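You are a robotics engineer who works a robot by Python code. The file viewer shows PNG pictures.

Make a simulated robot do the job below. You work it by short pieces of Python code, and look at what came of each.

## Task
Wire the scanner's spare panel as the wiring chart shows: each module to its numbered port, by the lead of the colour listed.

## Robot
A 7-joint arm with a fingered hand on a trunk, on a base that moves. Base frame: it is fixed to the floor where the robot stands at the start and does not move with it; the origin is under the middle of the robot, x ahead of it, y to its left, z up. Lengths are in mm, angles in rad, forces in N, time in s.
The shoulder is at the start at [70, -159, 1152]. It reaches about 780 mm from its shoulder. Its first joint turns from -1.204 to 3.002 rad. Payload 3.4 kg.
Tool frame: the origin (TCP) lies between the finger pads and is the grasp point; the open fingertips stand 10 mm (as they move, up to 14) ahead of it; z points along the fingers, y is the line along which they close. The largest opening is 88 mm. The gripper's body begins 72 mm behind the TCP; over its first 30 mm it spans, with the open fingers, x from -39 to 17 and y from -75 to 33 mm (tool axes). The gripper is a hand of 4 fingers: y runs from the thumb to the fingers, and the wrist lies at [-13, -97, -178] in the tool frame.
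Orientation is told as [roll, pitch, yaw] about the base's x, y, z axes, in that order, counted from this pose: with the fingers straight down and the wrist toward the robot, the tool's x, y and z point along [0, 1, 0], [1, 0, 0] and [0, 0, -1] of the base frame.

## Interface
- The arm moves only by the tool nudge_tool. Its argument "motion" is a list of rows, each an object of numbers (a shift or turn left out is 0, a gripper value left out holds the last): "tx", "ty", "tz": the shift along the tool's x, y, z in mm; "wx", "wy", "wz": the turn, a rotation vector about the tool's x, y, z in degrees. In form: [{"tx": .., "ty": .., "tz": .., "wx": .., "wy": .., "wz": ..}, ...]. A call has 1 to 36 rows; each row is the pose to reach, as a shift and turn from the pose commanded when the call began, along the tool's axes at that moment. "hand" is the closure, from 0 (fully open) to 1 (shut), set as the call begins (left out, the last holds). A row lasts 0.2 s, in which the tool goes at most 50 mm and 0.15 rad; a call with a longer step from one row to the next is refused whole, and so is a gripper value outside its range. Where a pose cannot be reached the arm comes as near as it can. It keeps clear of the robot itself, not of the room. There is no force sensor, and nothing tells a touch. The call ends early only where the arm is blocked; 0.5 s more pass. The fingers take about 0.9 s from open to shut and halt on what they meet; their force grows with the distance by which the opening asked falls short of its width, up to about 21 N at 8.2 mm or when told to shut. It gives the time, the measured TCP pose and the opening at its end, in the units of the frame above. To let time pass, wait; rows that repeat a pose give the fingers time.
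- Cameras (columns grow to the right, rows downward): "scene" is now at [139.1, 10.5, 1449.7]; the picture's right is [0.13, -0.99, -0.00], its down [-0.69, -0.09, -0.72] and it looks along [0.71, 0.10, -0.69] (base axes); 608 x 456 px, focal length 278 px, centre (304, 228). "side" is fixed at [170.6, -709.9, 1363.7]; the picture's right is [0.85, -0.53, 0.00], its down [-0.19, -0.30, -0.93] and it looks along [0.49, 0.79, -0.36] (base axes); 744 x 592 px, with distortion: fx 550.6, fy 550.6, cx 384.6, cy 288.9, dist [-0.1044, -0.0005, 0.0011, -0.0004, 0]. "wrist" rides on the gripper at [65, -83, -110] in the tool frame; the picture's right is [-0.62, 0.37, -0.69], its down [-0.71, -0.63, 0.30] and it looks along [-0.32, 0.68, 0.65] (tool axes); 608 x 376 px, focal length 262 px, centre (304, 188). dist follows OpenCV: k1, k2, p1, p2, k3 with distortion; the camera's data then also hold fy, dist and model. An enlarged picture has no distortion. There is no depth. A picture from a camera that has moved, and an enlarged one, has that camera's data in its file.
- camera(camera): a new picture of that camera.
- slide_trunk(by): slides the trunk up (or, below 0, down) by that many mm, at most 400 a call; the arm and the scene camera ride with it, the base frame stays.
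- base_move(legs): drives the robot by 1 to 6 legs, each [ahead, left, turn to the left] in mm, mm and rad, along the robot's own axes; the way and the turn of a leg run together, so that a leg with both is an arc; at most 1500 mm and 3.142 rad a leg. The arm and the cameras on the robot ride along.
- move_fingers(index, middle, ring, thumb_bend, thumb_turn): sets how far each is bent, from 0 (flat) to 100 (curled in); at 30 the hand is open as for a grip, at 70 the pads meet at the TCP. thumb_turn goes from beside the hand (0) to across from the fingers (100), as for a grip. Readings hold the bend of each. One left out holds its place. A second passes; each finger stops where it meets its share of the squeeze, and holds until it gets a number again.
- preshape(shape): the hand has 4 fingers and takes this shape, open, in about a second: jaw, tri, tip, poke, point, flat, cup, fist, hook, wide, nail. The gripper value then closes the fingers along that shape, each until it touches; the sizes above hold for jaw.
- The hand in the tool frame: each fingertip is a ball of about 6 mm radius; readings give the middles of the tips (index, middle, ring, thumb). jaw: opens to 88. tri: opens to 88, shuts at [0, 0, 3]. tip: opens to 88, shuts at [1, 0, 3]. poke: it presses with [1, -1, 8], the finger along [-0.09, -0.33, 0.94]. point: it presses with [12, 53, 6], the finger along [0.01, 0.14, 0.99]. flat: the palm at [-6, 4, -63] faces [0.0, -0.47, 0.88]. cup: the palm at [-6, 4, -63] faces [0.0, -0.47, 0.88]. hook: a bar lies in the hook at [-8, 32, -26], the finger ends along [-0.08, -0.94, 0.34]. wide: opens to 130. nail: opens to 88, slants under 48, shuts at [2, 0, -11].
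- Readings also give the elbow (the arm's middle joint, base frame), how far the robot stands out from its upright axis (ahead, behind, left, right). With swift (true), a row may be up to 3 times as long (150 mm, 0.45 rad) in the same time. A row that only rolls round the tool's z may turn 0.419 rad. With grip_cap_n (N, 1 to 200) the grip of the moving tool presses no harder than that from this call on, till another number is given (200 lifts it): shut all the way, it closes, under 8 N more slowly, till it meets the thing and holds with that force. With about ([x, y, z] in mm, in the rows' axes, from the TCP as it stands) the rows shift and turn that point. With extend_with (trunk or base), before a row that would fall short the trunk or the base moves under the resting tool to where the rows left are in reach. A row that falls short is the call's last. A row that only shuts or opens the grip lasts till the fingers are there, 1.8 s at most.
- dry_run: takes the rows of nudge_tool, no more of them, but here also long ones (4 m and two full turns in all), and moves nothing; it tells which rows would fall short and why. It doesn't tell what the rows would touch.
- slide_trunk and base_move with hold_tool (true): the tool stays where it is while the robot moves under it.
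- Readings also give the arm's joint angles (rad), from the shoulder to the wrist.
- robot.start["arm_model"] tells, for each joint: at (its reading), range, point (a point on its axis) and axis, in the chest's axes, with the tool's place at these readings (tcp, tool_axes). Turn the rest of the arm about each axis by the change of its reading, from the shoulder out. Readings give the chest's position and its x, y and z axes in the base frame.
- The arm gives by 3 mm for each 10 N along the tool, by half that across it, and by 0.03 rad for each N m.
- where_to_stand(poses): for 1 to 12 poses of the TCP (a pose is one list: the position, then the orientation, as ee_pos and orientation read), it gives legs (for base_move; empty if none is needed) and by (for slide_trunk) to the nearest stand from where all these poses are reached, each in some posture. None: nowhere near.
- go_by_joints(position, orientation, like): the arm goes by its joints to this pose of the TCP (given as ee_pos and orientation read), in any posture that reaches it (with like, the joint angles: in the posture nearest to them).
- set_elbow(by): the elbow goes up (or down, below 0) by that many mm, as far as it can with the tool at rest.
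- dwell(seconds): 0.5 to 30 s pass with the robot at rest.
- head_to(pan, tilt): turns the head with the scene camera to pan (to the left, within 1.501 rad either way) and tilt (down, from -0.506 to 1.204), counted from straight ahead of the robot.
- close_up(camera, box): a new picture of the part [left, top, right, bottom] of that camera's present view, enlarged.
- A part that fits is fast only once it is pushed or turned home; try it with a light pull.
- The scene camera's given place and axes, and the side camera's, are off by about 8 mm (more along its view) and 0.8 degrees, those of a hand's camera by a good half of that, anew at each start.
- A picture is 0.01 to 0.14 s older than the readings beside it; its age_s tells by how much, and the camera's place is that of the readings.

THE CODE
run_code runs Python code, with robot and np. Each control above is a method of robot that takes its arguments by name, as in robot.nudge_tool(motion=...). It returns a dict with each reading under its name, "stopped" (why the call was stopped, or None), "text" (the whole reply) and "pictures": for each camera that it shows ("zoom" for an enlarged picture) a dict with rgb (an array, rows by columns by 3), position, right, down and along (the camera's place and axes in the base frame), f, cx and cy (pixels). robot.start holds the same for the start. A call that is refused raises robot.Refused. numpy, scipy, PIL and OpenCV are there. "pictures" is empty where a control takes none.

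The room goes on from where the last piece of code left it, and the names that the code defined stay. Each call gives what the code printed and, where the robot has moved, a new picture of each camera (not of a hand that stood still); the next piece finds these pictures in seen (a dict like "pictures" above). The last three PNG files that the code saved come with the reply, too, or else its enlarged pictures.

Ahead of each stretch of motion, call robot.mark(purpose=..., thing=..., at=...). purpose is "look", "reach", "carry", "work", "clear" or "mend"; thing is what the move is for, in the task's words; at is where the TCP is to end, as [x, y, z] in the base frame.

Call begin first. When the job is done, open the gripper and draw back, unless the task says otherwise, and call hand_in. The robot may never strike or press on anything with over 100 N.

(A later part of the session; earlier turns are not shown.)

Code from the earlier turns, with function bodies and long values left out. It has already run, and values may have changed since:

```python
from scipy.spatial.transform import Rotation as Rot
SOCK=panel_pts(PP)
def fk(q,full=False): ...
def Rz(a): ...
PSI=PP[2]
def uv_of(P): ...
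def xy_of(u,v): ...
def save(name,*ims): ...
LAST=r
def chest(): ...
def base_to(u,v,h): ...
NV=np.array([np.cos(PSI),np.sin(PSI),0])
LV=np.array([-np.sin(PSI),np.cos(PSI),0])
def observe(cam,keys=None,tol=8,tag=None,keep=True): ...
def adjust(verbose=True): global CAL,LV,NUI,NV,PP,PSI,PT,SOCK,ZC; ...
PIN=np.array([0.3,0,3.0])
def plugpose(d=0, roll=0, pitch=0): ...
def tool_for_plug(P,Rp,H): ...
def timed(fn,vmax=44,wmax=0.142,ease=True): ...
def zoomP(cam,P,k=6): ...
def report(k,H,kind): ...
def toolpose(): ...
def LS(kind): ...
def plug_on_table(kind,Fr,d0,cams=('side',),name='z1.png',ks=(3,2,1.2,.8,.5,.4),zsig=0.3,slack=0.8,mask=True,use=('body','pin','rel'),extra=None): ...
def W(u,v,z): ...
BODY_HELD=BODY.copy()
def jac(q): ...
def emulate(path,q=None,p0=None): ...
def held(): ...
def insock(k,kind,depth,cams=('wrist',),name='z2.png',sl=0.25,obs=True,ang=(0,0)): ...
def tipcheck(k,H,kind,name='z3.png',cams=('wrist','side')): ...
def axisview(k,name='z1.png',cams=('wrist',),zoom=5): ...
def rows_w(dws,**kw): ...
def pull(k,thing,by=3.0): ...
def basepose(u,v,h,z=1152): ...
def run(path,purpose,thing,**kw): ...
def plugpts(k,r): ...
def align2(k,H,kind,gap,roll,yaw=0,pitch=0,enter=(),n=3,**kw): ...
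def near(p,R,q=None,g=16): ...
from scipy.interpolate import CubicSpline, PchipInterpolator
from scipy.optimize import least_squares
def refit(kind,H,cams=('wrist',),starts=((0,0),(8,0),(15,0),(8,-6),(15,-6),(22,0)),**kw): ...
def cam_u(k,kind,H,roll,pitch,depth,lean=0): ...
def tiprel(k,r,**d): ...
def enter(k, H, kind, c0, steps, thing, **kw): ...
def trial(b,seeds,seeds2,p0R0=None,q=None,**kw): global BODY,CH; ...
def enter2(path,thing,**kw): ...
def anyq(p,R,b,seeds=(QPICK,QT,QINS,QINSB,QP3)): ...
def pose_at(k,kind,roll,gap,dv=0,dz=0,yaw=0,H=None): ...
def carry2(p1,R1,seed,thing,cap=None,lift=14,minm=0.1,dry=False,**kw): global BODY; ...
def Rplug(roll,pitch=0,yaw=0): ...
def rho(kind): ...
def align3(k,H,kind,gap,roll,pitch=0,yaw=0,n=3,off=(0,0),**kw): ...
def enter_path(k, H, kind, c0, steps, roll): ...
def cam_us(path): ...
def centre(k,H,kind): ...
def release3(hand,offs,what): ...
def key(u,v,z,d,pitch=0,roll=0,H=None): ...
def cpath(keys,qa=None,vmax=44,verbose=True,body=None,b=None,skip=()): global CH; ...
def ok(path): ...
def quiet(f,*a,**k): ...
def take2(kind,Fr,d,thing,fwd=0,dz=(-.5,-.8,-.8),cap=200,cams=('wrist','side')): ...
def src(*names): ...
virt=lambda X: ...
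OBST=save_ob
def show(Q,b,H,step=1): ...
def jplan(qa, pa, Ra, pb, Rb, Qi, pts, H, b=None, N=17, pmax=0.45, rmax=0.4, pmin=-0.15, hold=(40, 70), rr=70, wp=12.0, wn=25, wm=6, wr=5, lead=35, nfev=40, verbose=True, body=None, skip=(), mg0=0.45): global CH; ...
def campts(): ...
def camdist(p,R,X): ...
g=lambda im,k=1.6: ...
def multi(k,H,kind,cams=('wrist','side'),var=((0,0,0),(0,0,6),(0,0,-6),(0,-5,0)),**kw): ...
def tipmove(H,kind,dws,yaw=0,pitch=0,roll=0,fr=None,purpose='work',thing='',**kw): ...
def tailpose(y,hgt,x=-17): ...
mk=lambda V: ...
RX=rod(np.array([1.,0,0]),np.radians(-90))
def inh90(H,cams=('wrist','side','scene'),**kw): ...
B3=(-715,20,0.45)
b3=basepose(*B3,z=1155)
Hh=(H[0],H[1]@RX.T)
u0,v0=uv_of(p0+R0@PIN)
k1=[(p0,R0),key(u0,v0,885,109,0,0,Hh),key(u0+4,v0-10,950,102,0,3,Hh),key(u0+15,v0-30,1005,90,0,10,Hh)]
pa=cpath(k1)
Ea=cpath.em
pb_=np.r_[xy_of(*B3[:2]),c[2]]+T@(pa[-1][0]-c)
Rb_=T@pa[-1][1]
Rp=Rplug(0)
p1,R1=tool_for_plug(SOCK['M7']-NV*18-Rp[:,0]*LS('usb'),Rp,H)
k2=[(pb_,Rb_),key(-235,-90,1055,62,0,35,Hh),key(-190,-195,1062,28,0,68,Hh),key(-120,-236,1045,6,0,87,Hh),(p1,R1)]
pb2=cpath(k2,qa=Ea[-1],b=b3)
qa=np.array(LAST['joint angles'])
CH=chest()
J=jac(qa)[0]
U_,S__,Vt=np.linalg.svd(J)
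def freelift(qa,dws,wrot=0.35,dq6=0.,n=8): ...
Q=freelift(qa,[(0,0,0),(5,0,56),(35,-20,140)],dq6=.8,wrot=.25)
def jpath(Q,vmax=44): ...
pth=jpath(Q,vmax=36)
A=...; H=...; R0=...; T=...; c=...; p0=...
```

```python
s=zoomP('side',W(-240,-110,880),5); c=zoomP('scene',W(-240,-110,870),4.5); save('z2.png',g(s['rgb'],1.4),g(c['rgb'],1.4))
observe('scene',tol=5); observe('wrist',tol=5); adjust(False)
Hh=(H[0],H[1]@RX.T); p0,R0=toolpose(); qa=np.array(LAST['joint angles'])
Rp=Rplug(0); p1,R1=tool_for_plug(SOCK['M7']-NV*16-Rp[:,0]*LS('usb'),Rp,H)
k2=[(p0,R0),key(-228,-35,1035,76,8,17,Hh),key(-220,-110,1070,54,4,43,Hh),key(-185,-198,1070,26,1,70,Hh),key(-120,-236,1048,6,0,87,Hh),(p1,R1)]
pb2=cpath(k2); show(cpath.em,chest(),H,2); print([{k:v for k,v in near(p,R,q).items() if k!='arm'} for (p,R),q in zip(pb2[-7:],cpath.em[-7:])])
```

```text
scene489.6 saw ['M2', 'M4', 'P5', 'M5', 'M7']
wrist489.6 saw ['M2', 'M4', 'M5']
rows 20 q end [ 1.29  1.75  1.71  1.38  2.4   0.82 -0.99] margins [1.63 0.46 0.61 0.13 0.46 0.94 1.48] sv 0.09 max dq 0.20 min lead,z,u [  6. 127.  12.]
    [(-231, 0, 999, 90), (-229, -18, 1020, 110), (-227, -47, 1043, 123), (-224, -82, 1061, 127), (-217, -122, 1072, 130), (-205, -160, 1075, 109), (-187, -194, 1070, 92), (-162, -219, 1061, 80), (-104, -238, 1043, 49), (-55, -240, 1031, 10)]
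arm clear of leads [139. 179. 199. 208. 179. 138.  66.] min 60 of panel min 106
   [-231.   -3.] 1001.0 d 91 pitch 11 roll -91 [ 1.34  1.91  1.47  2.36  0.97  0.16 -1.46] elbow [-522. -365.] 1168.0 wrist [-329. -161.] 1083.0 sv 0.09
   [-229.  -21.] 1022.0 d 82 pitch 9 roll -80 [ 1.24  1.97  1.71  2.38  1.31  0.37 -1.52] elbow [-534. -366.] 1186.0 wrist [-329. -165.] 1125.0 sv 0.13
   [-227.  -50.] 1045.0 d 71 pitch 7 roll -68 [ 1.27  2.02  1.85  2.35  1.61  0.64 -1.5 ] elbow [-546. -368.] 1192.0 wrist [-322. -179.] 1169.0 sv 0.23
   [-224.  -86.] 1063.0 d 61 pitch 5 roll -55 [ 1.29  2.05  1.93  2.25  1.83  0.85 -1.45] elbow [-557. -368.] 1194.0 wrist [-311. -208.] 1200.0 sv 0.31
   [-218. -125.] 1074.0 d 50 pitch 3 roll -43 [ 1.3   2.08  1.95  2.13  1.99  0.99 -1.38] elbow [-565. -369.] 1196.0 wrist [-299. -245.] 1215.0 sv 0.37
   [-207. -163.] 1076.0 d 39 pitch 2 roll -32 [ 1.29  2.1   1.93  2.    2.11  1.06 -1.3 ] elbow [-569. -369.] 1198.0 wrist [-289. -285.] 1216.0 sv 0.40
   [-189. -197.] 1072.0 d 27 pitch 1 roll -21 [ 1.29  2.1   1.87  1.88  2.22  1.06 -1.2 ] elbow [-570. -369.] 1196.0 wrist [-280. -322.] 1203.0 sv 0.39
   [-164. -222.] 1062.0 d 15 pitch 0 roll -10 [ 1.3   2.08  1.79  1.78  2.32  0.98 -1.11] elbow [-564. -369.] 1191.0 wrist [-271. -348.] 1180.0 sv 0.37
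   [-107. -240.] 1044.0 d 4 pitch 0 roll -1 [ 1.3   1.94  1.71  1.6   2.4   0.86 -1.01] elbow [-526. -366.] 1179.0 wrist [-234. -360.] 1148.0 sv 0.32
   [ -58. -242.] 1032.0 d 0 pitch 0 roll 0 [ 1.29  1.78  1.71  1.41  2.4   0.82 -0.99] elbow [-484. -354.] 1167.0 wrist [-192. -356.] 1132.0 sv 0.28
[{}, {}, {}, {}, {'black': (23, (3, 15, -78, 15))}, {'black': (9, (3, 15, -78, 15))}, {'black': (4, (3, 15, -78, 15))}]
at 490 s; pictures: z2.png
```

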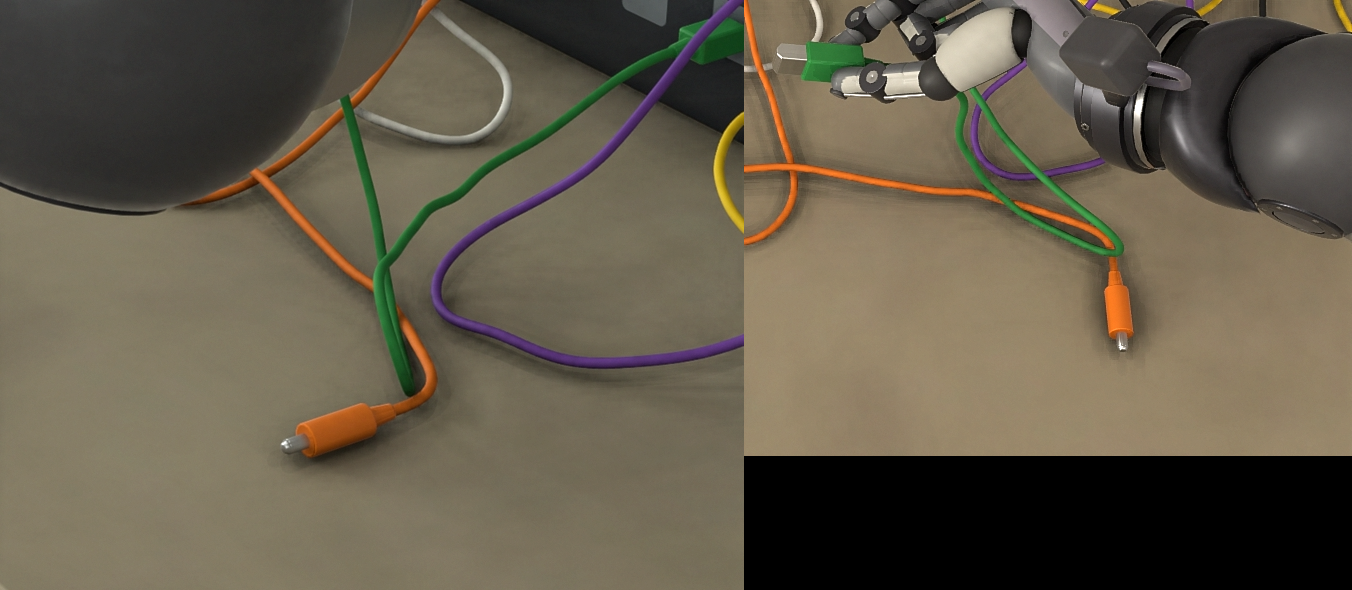

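```python
k2=[(p0,R0),key(-228,-35,1050,78,12,14,Hh),key(-215,-110,1125,56,12,40,Hh),key(-170,-195,1125,28,8,68,Hh),key(-112,-235,1068,7,2,86,Hh),(p1,R1)]
pb2=cpath(k2); print([{k:v for k,v in near(p,R,q).items() if k!='arm'} for (p,R),q in zip(pb2[-7:],cpath.em[-7:])],cam_us(pb2[-6:]))
if ok(pb2) and cpath.mg.min()>.08:
    run(pb2,'carry','green lead plug to CONSOLE')
    print(held()); observe('wrist',tol=5); observe('scene',tol=5); adjust(False)
    H=inh90(H,cams=('wrist','scene')); report('M7',H,'usb'); tipcheck('M7',H,'usb',cams=('wrist','scene'))
```

```text
rows 19 q end [ 1.15  1.75  1.82  1.38  2.45  0.8  -1.02] margins [1.64 0.45 0.48 0.13 0.41 0.95 1.38] sv 0.08 max dq 0.27 min lead,z,u [  6. 129.  12.]
    [(-231, 0, 1001, 92), (-229, -23, 1034, 122), (-225, -58, 1078, 138), (-218, -97, 1116, 152), (-203, -138, 1136, 158), (-183, -176, 1134, 140), (-160, -206, 1115, 114), (-130, -229, 1082, 87), (-71, -239, 1043, 25), (-47, -240, 1029, 6)]
arm clear of leads [141. 190. 231. 230. 190. 113.  60.] min 60 of panel min 106
[{}, {}, {}, {}, {'black': (25, (3, 15, -78, 15))}, {'black': (10, (3, 15, -78, 15))}, {'black': (4, (3, 15, -78, 15))}] [-140.9 -130.1 -107.9  -85.8  -72.1  -66. ]
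t 494.0 pos [874.1, -145.1, 1030.7] ori [-1.08, 1.524, 2.87] gap 7.2 q [1.21, 1.751, 1.773, 1.393, 2.412, 0.808, -0.988] elbow [452.9, -281.9, 1166.1] chest [194.0, 74.5, 1156.6] tips [0.5, 8.8, 3.6] [1.0, -9.8, 1.4]  ["joints allow a turn about the tool's z of: [1.222, -0.698]"]
   err [0.07 2.04 0.7 ] [-0.44  0.25  0.24]
True
wrist494.0 saw ['M4', 'M5', 'M7']
scene494.0 saw ['M2', 'M4', 'P5', 'M5', 'M7']
in hand: roll,pitch(-=nose up),yaw [ 3.9 -8.4  3.2] index,thumb [-18.4  -9.1   1.5] [-18.4   9.7   2.1] slack [-0.11 -0.13] sd [0.08 0.11 0.17] [0.5 0.1 0.1] rms 0.62 185 
tip from socket (in,left,up) [-17.25  -3.42  -1.97] face [-30.06  -1.64  -2.06] yaw left -7.9 pitch up 0.4 roll 4.7
at 494 s; pictures: scene, wrist, side, z1.png, z3.png
```

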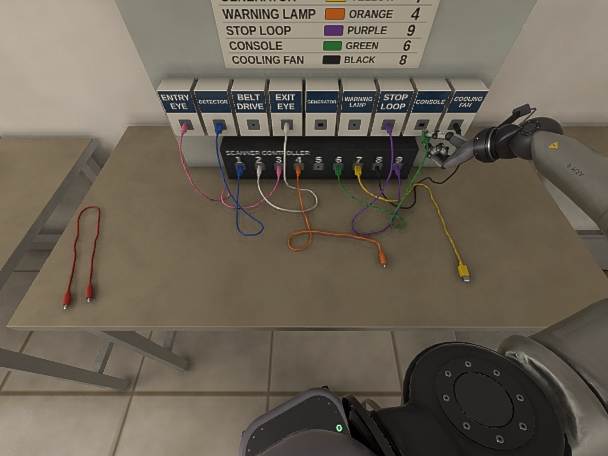

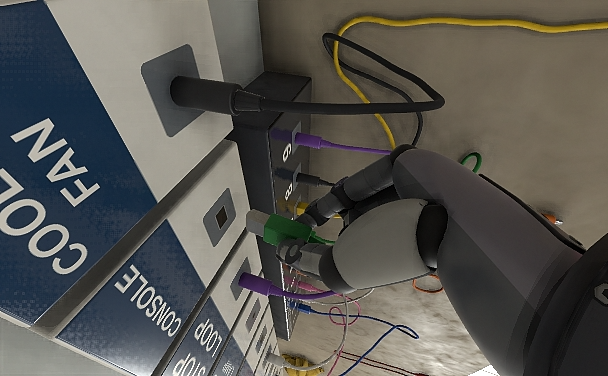

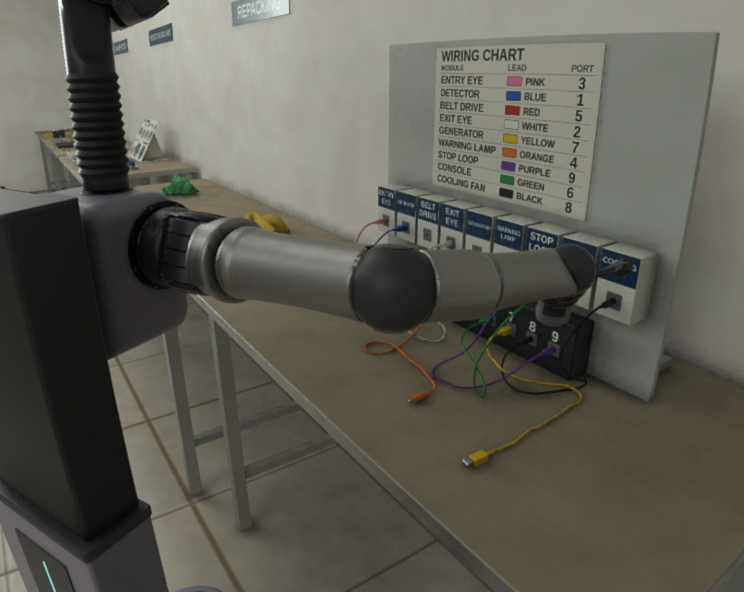

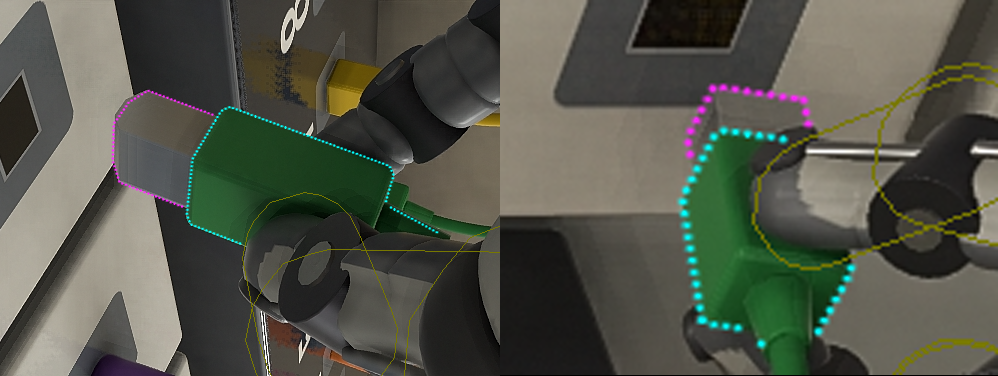

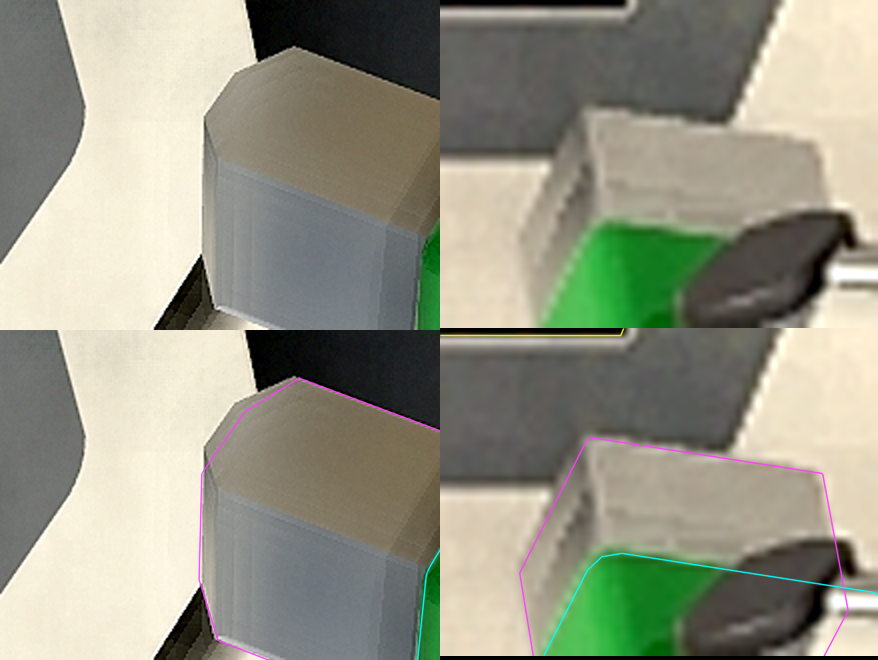

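```python
for yw in (0,-3):
  for dep in (-10,-2,5,13):
    Rp=Rplug(0,0,yw); p1,R1=tool_for_plug(SOCK['M7']+NV*dep-Rp[:,0]*LS('usb'),Rp,H); print(yw,dep,near(p1,R1),cam_us([(p1,R1)]))
c=zoomP('scene',SOCK['M7']-NV*60-LV*50,5); s=zoomP('side',SOCK['M8']-NV*70,5); save('z2.png',g(c['rgb'],1.3),g(s['rgb'],1.4))
```

```text
0 -10 {'black': (-2, (3, 15, -78, 15)), 'arm': 59} [-40.1]
0 -2 {'black': (-5, (3, 15, -78, 15)), 'arm': 55} [-32.1]
0 5 {'black': (-6, (3, 15, -78, 15)), 'arm': 52} [-25.1]
0 13 {'black': (-6, (3, 15, -78, 15)), 'plugs': (29, (3, 15, -78, 15)), 'arm': 48} [-17.1]
-3 -10 {'black': (1, (3, 15, -78, 15)), 'arm': 60} [-47.]
-3 -2 {'black': (-1, (3, 15, -78, 15)), 'arm': 57} [-39.]
-3 5 {'black': (-2, (3, 15, -78, 15)), 'arm': 53} [-32.]
-3 13 {'black': (-2, (3, 15, -78, 15)), 'arm': 49} [-24.]
at 494 s; pictures: z2.png
```

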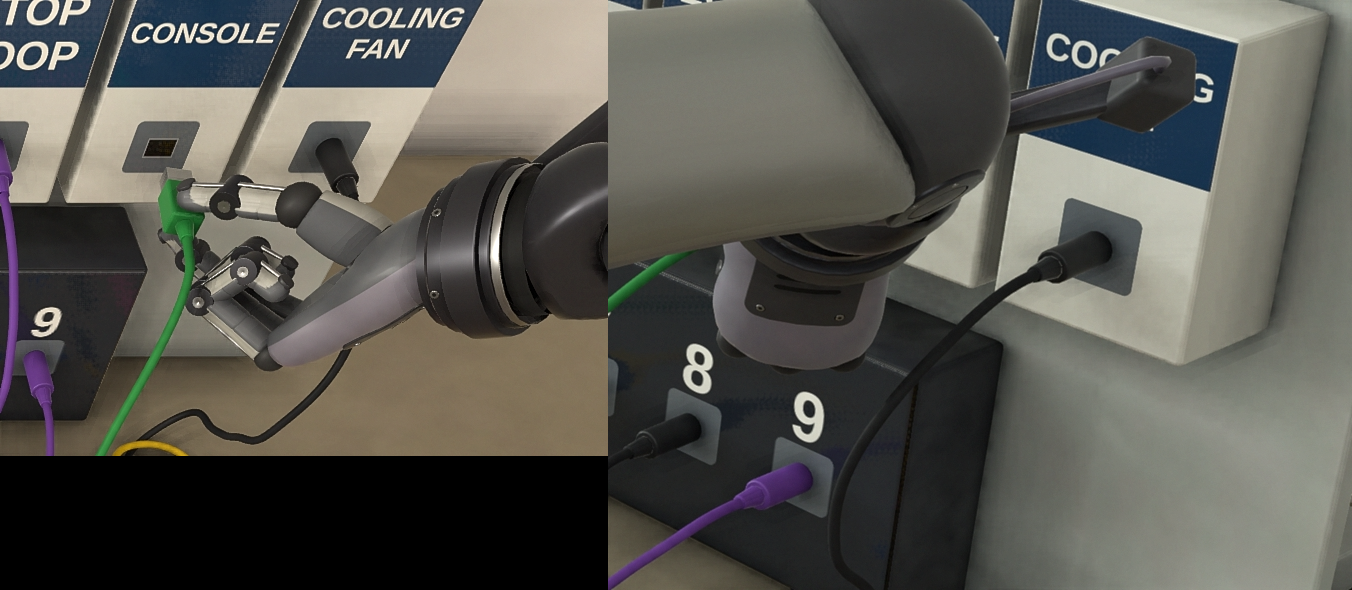

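```python
robot.mark(purpose='carry',thing='green lead plug to CONSOLE',at=(toolpose()[0]+NV*14).tolist())
align2('M7',H,'usb',2.5,roll=0,pitch=0.3,yaw=-1.2)
observe('wrist',tol=5); observe('scene',tol=5); adjust(False)
H=inh90(H,cams=('wrist','scene')); e=report('M7',H,'usb'); tipcheck('M7',H,'usb',cams=('wrist','scene'))
```

```text
t 495.0 pos [889.4, -144.9, 1031.8] ori [0.067, 1.489, -2.16] gap 7.1 q [1.243, 1.637, 1.826, 1.213, 2.327, 0.99, -1.07] elbow [476.4, -263.0, 1157.9] chest [194.2, 74.6, 1156.6] tips [0.5, 8.8, 3.6] [1.0, -9.8, 1.4]  ["joints allow a turn about the tool's z of: [0.698, -3.142]"]
   err [1.98 1.75 0.85] [ 0.36  0.15 -0.4 ]
wrist495.0 saw ['M4', 'M5', 'M7']
scene495.0 saw ['M2', 'M4', 'P5', 'M5']
in hand: roll,pitch(-=nose up),yaw [ 3.1 -8.6  2.9] index,thumb [-18.5  -9.    1.7] [-18.6   9.7   2.7] slack [-0.22 -0.21] sd [0.08 0.11 0.17] [0.6 0.2 0.2] rms 0.61 172 
tip from socket (in,left,up) [-2.44 -0.33 -0.21] face [-15.37   0.07  -0.16] yaw left -1.8 pitch up -0.2 roll -0.5
at 495 s; pictures: scene, wrist, side, z1.png, z3.png
```

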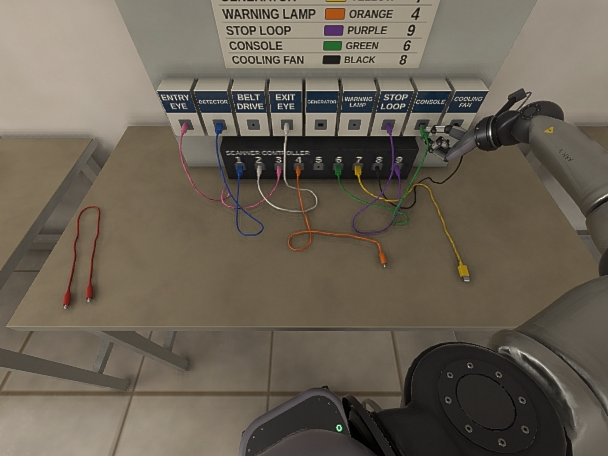

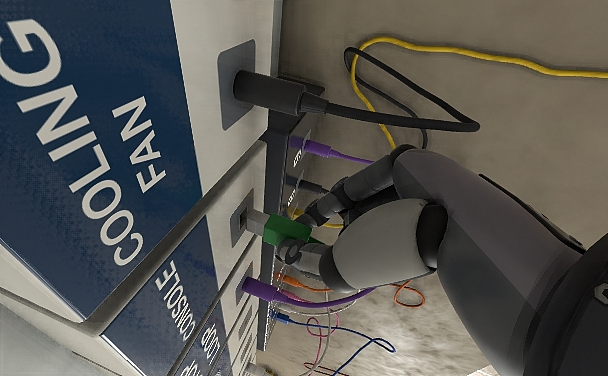

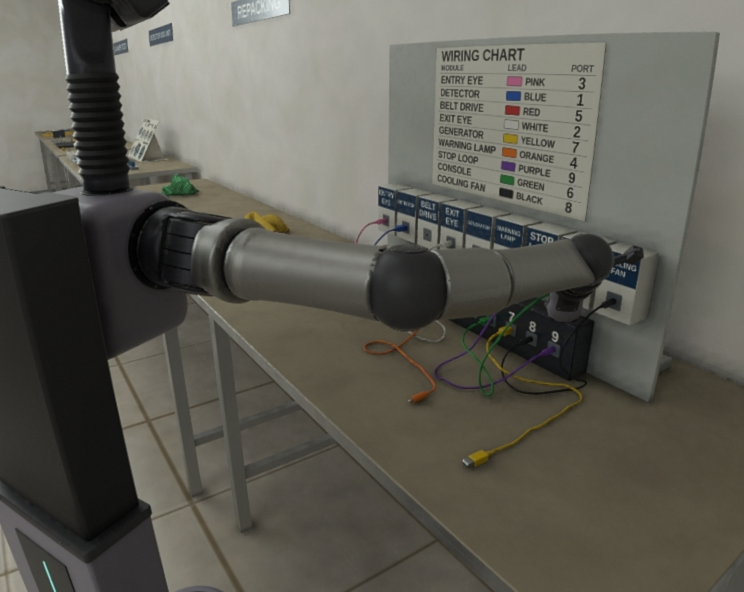

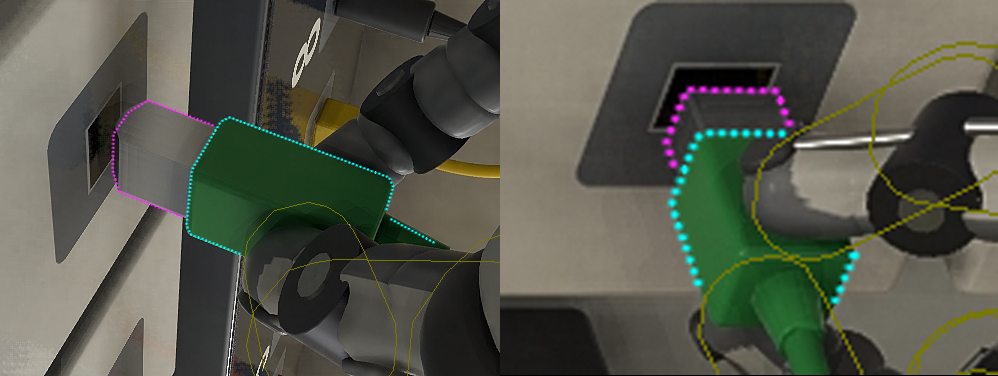

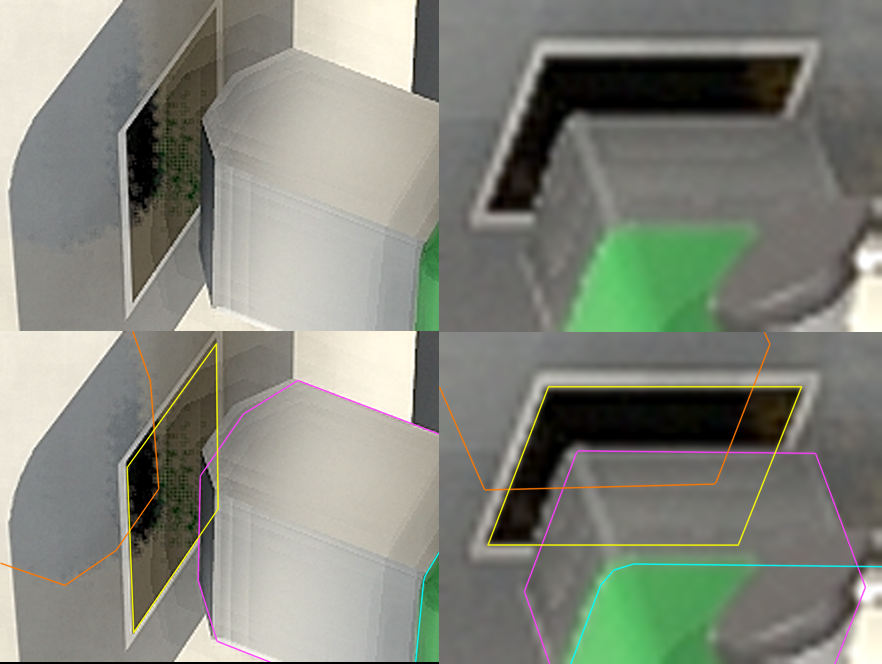

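```python
tipmove(H,'usb',[(1.2,0.15,.2),(2.6,0.15,.25),(4.2,0.15,.25),(6.4,0.15,.25)],yaw=0.8,fr=(0,0,.5,1),purpose='work',thing='green lead plug into CONSOLE')
axisview('M7',cams=('wrist','scene'),name='z1.png'); H2=insock('M7','usb',3.5,cams=('wrist','scene'),name='z2.png')
```

```text
t 496.5 pos [893.9, -144.5, 1032.2] ori [0.053, 1.492, -2.155] gap 6.7 q [1.255, 1.595, 1.833, 1.143, 2.327, 1.033, -1.1] elbow [487.5, -262.3, 1157.5] chest [193.6, 74.5, 1156.6] tips [1.0, 9.0, 4.8] [0.9, -9.3, 2.3]  ["joints allow a turn about the tool's z of: [0.524, -2.967]"]
   err [0.13 2.47 0.95] [ 0.22 -0.2   0.22]
lag [-0.6 -0.5 -0.8]
wrist496.5 saw ['M4', 'M5']
insock M7 depth 3.55 gap 9.38 pitch up,yaw left [-0.6  0.3] slack [-0.08  0.26  0.02 -0.08] rms 0.50 101 index,thumb in plug [-16.7  -0.5  -9.1] [-17.7  -1.1   9.3]
at 496 s; pictures: scene, wrist, side, z1.png, z2.png
```

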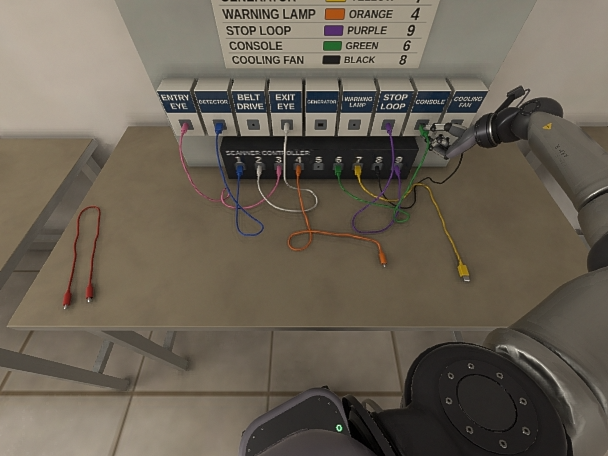

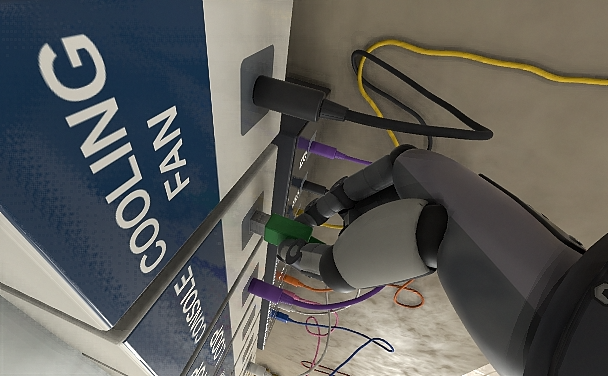

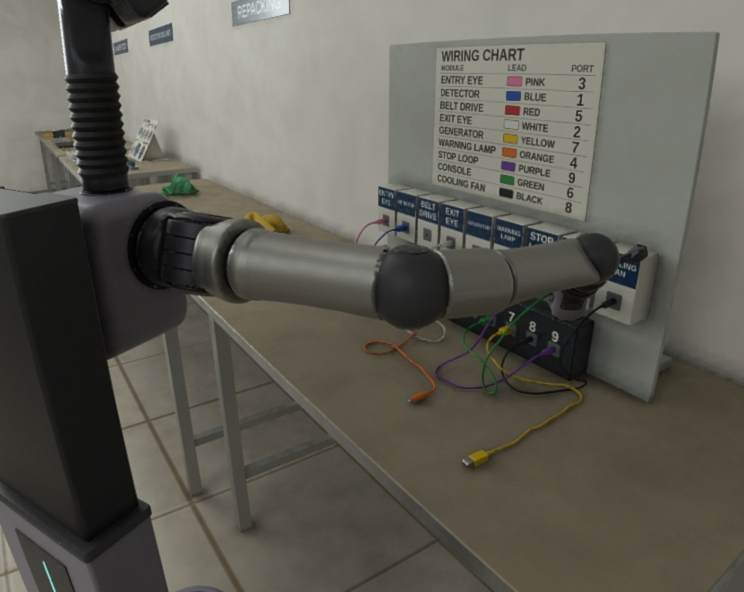

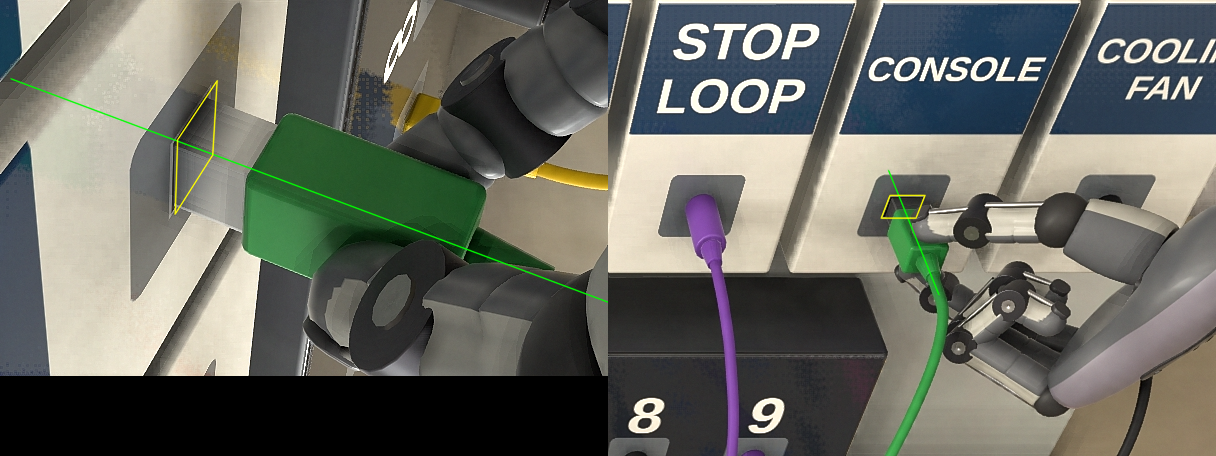

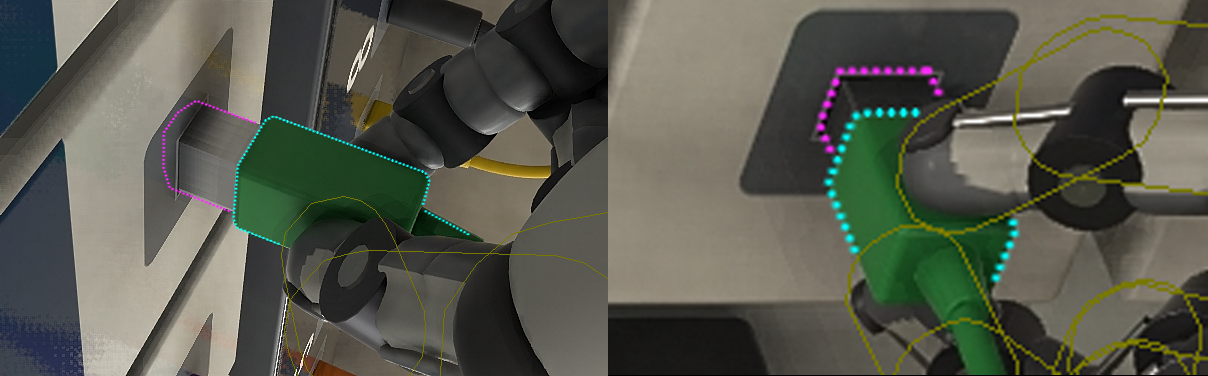

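```python
robot.mark(purpose='work',thing='green lead plug into CONSOLE',at=(toolpose()[0]+NV*9).tolist())
rows_w([[2.5,0,0],[5.5,0.1,0],[8.5,0.7,0],[11.5,1.4,0]])
H2=insock('M7','usb',8.6,cams=('wrist','scene'),name='z2.png'); axisview('M7',cams=('wrist',),name='z1.png')
```

```text
t 497.7 pos [901.4, -145.6, 1033.6] ori [0.021, 1.488, -2.18] gap 5.9 q [1.269, 1.55, 1.838, 1.079, 2.309, 1.061, -1.107] elbow [499.2, -251.8, 1154.3] chest [192.1, 72.9, 1157.3] tips [0.9, 8.3, 2.9] [-1.1, -8.1, 2.2]  ["joints allow a turn about the tool's z of: [0.524, -1.047]"]
went [7.77 1.16 0.8 ] lag [ 3.2 -0.3 -1.6] camera u -19.0
wrist497.7 saw ['M5']
insock M7 depth 8.96 gap 3.97 pitch up,yaw left [-0.2 -1.4] slack [-0.17  0.71 -0.06 -0.13] rms 0.56 99 index,thumb in plug [-16.4  -1.4  -7.6] [-17.6   0.4   8.8]
at 498 s; pictures: scene, wrist, side, z2.png, z1.png
```

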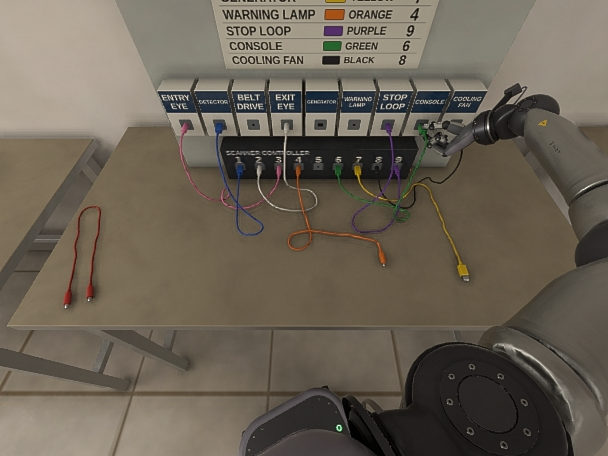

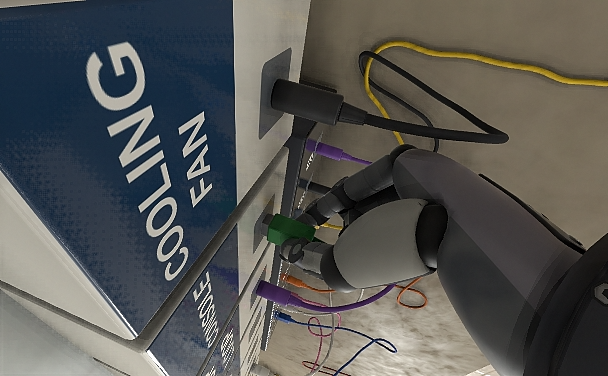

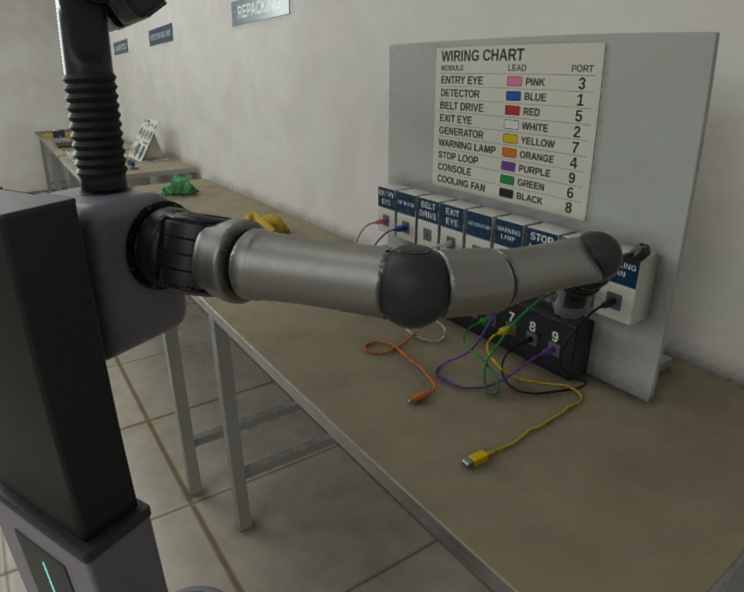

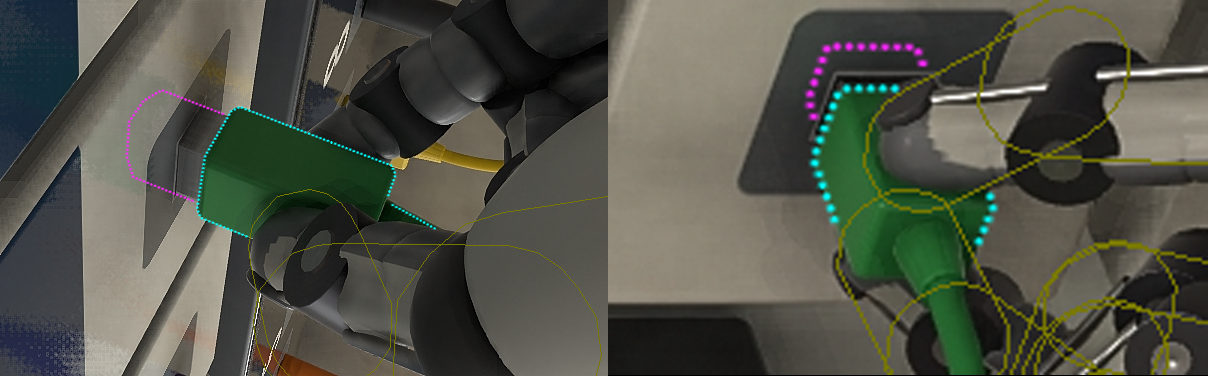

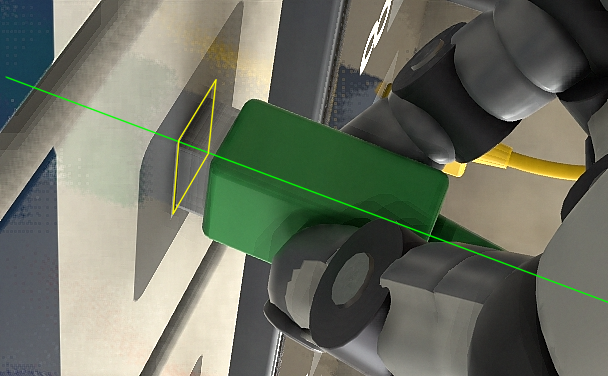

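```python
robot.mark(purpose='work',thing='green lead plug into CONSOLE',at=(toolpose()[0]+NV*4).tolist())
rows_w([[2.2,-.3,-.1],[4.6,-.3,-.3],[7,-.2,-.5]])
H2=insock('M7','usb',12.5,cams=('wrist','scene'),name='z2.png'); axisview('M7',cams=('wrist',),name='z1.png')
```

```text
t 499.0 pos [908.0, -145.3, 1033.2] ori [0.015, 1.487, -2.189] gap 6.2 q [1.279, 1.517, 1.841, 1.025, 2.3, 1.082, -1.119] elbow [505.2, -248.2, 1149.8] chest [190.3, 72.2, 1156.4] tips [0.7, 9.7, 2.5] [-1.1, -8.1, 2.2]  ["joints allow a turn about the tool's z of: [0.349, -1.047]"]
went [6.38 0.93 0.33] lag [ 3.8 -1.4 -2.4] camera u -12.7
wrist499.0 saw ['M5']
insock M7 depth 13.37 gap -0.44 pitch up,yaw left [ 0.6 -0.2] slack [-0.37  0.88 -0.04  0.17] rms 0.79 98 index,thumb in plug [-15.6  -0.6  -9.4] [-16.1   1.5   8.3]
at 499 s; pictures: scene, wrist, side, z2.png, z1.png
```

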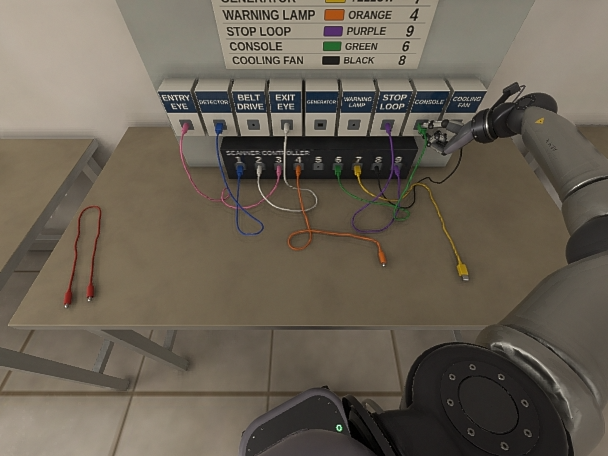

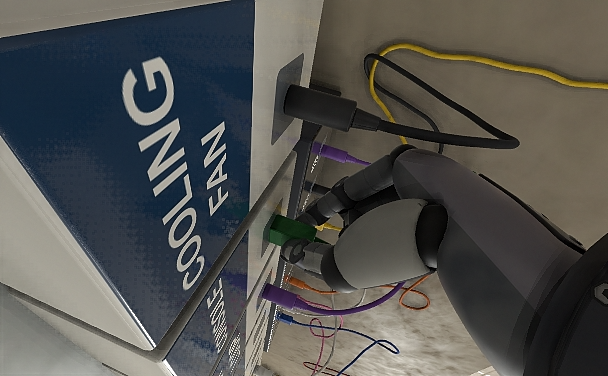

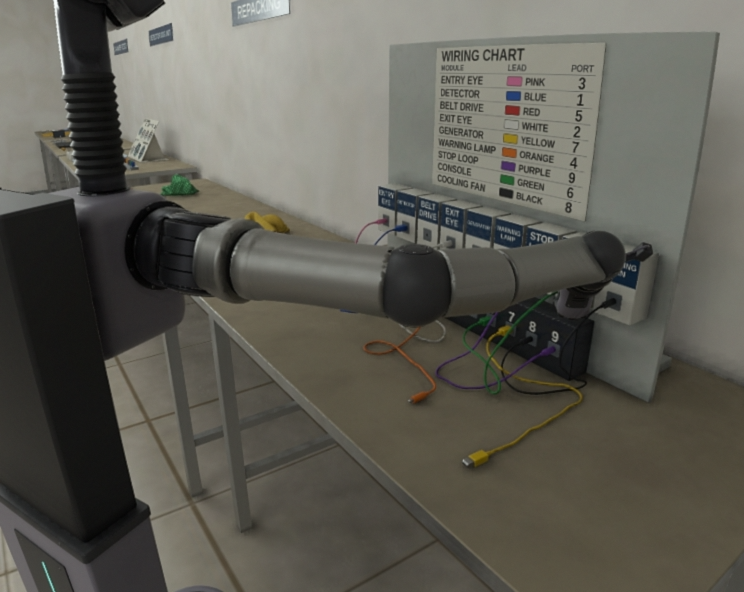

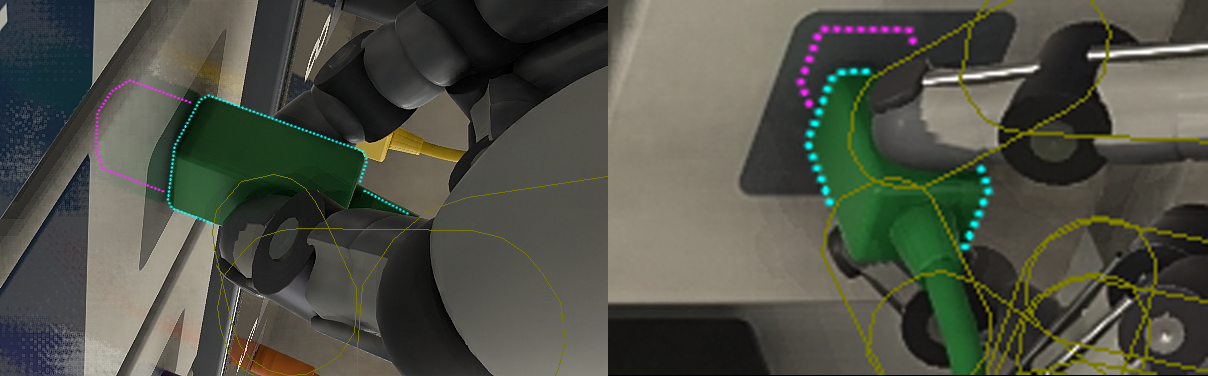

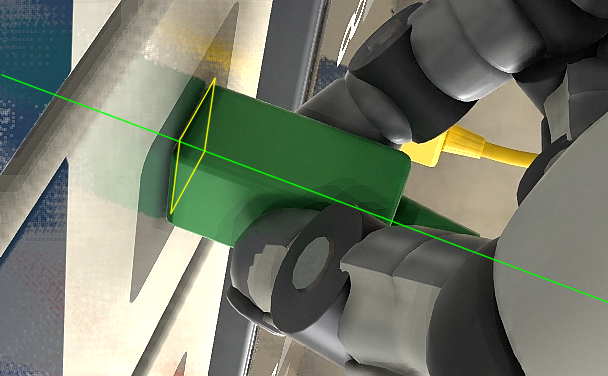

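```python
pull('M7','green lead plug in CONSOLE',by=4.5); H2=insock('M7','usb',13,cams=('wrist',),name='z1.png')
```

```text
t 500.3 pos [904.4, -144.4, 1034.3] ori [0.094, 1.49, -2.112] gap 6.2 q [1.276, 1.553, 1.834, 1.087, 2.306, 1.051, -1.103] elbow [499.9, -252.4, 1151.6] chest [194.7, 72.6, 1156.8] tips [1.4, 9.4, 2.5] [0.5, -8.0, 1.8]  ["joints allow a turn about the tool's z of: [0.524, -2.967]"]
went [-3.45 -0.39 -0.28] lag [-1.  -0.  -0.4] camera u -18.0
wrist500.3 saw ['M5']
insock M7 depth 13.07 gap -0.13 pitch up,yaw left [ 0.3 -0.9] slack [-0.11  0.38] rms 0.54 67 index,thumb in plug [-17.4  -1.5  -8.9] [-17.7  -0.3   8.5]
at 500 s; pictures: scene, wrist, side, z2.png, z1.png
```

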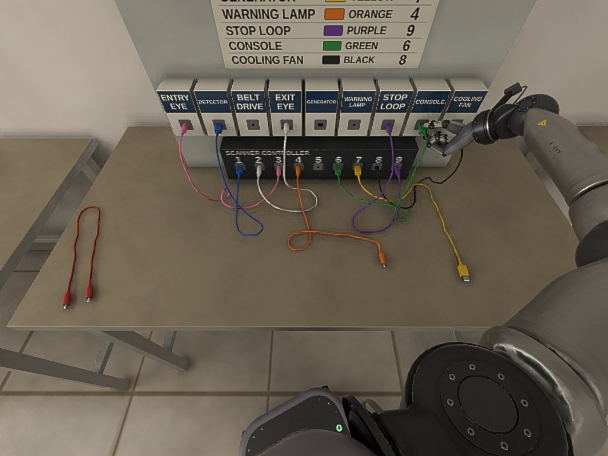

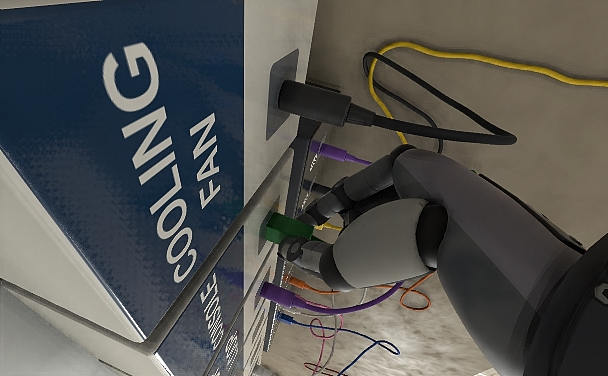

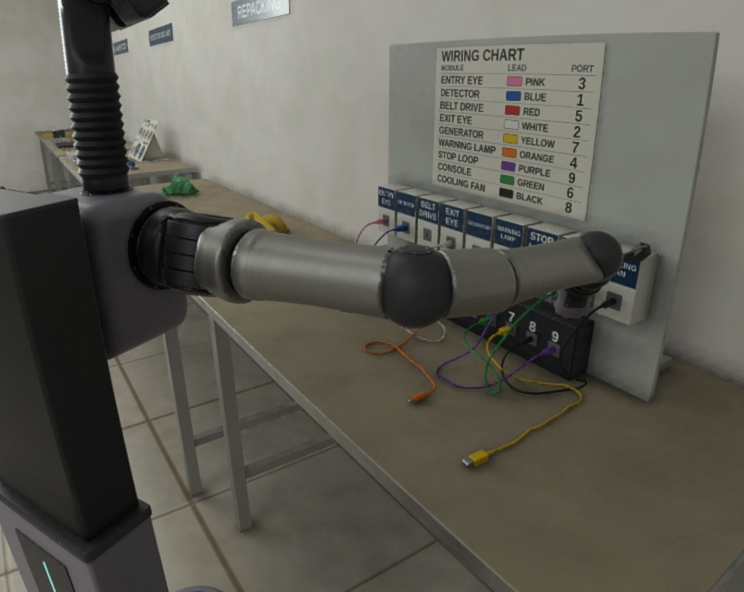

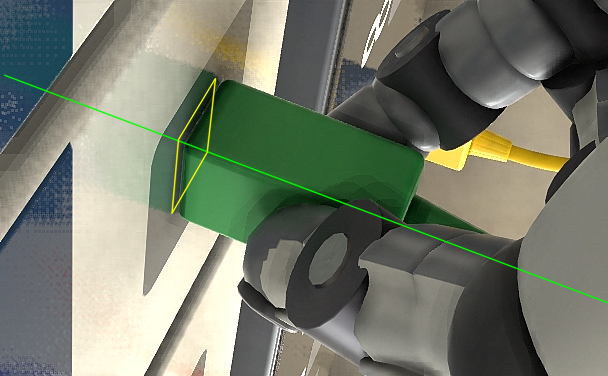

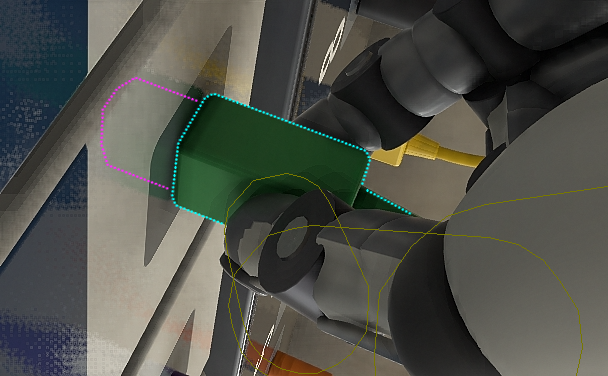

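```python
OBST['plugs']=np.concatenate([OBST['plugs'],plugpts('M7',8)])
s=zoomP('side',W(-130,-140,920),3.3); c=zoomP('scene',W(-130,-140,910),3.6); save('z2.png',g(s['rgb'],1.4)); save('z3.png',g(c['rgb'],1.4))
Fa,da=plug_on_table('fat',W(-358,503,ZC),PSI+np.radians(197),cams=('side','scene'),name='z0.png',ks=(6,4,3,2,1.2,.8,.5),mask=False)
Fb,db=plug_on_table('fat',W(-372,546,ZC),PSI+np.radians(197),cams=('side','scene'),name='z1.png',ks=(6,4,3,2,1.2,.8,.5),mask=False)
```

```text
plug [516.87 574.34 855.54] uv [-361.  500.] deg 205.6 scale 0.004 slack [0.28 0.44] sd [0.78 0.91 0.3  0.  ] rms 0.58 144
plug [499.02 614.7  855.46] uv [-376.  542.] deg 203.0 scale 0.007 slack [ 0.   -0.09] sd [0.79 0.96 0.3  0.  ] rms 0.55 149
at 500 s; pictures: z3.png, z0.png, z1.png
```

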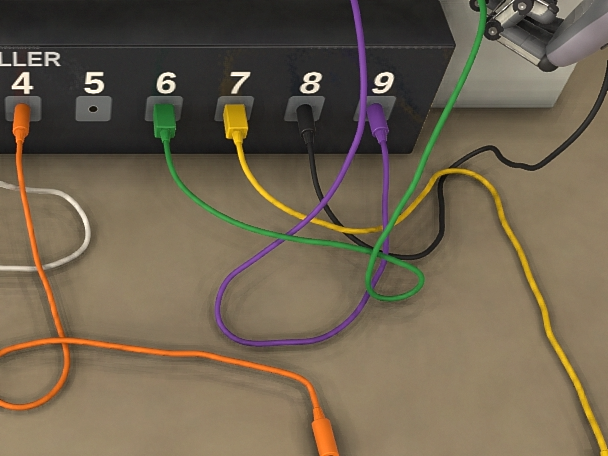

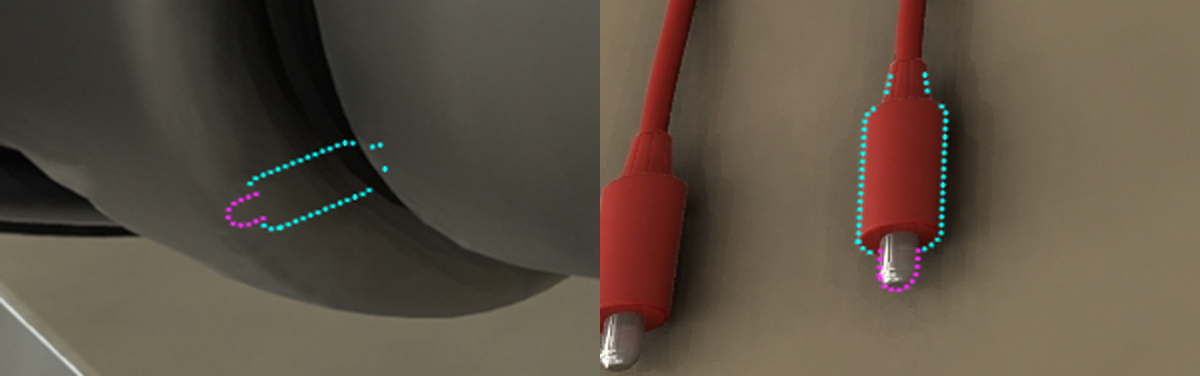

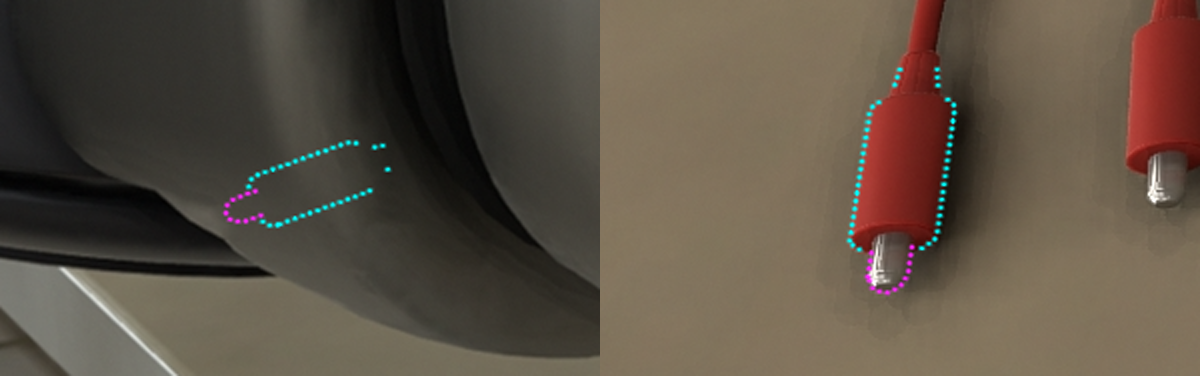

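```python
save('z2.png',g(s['rgb'],1.5))
```

```text
at 500 s; pictures: z2.png
```

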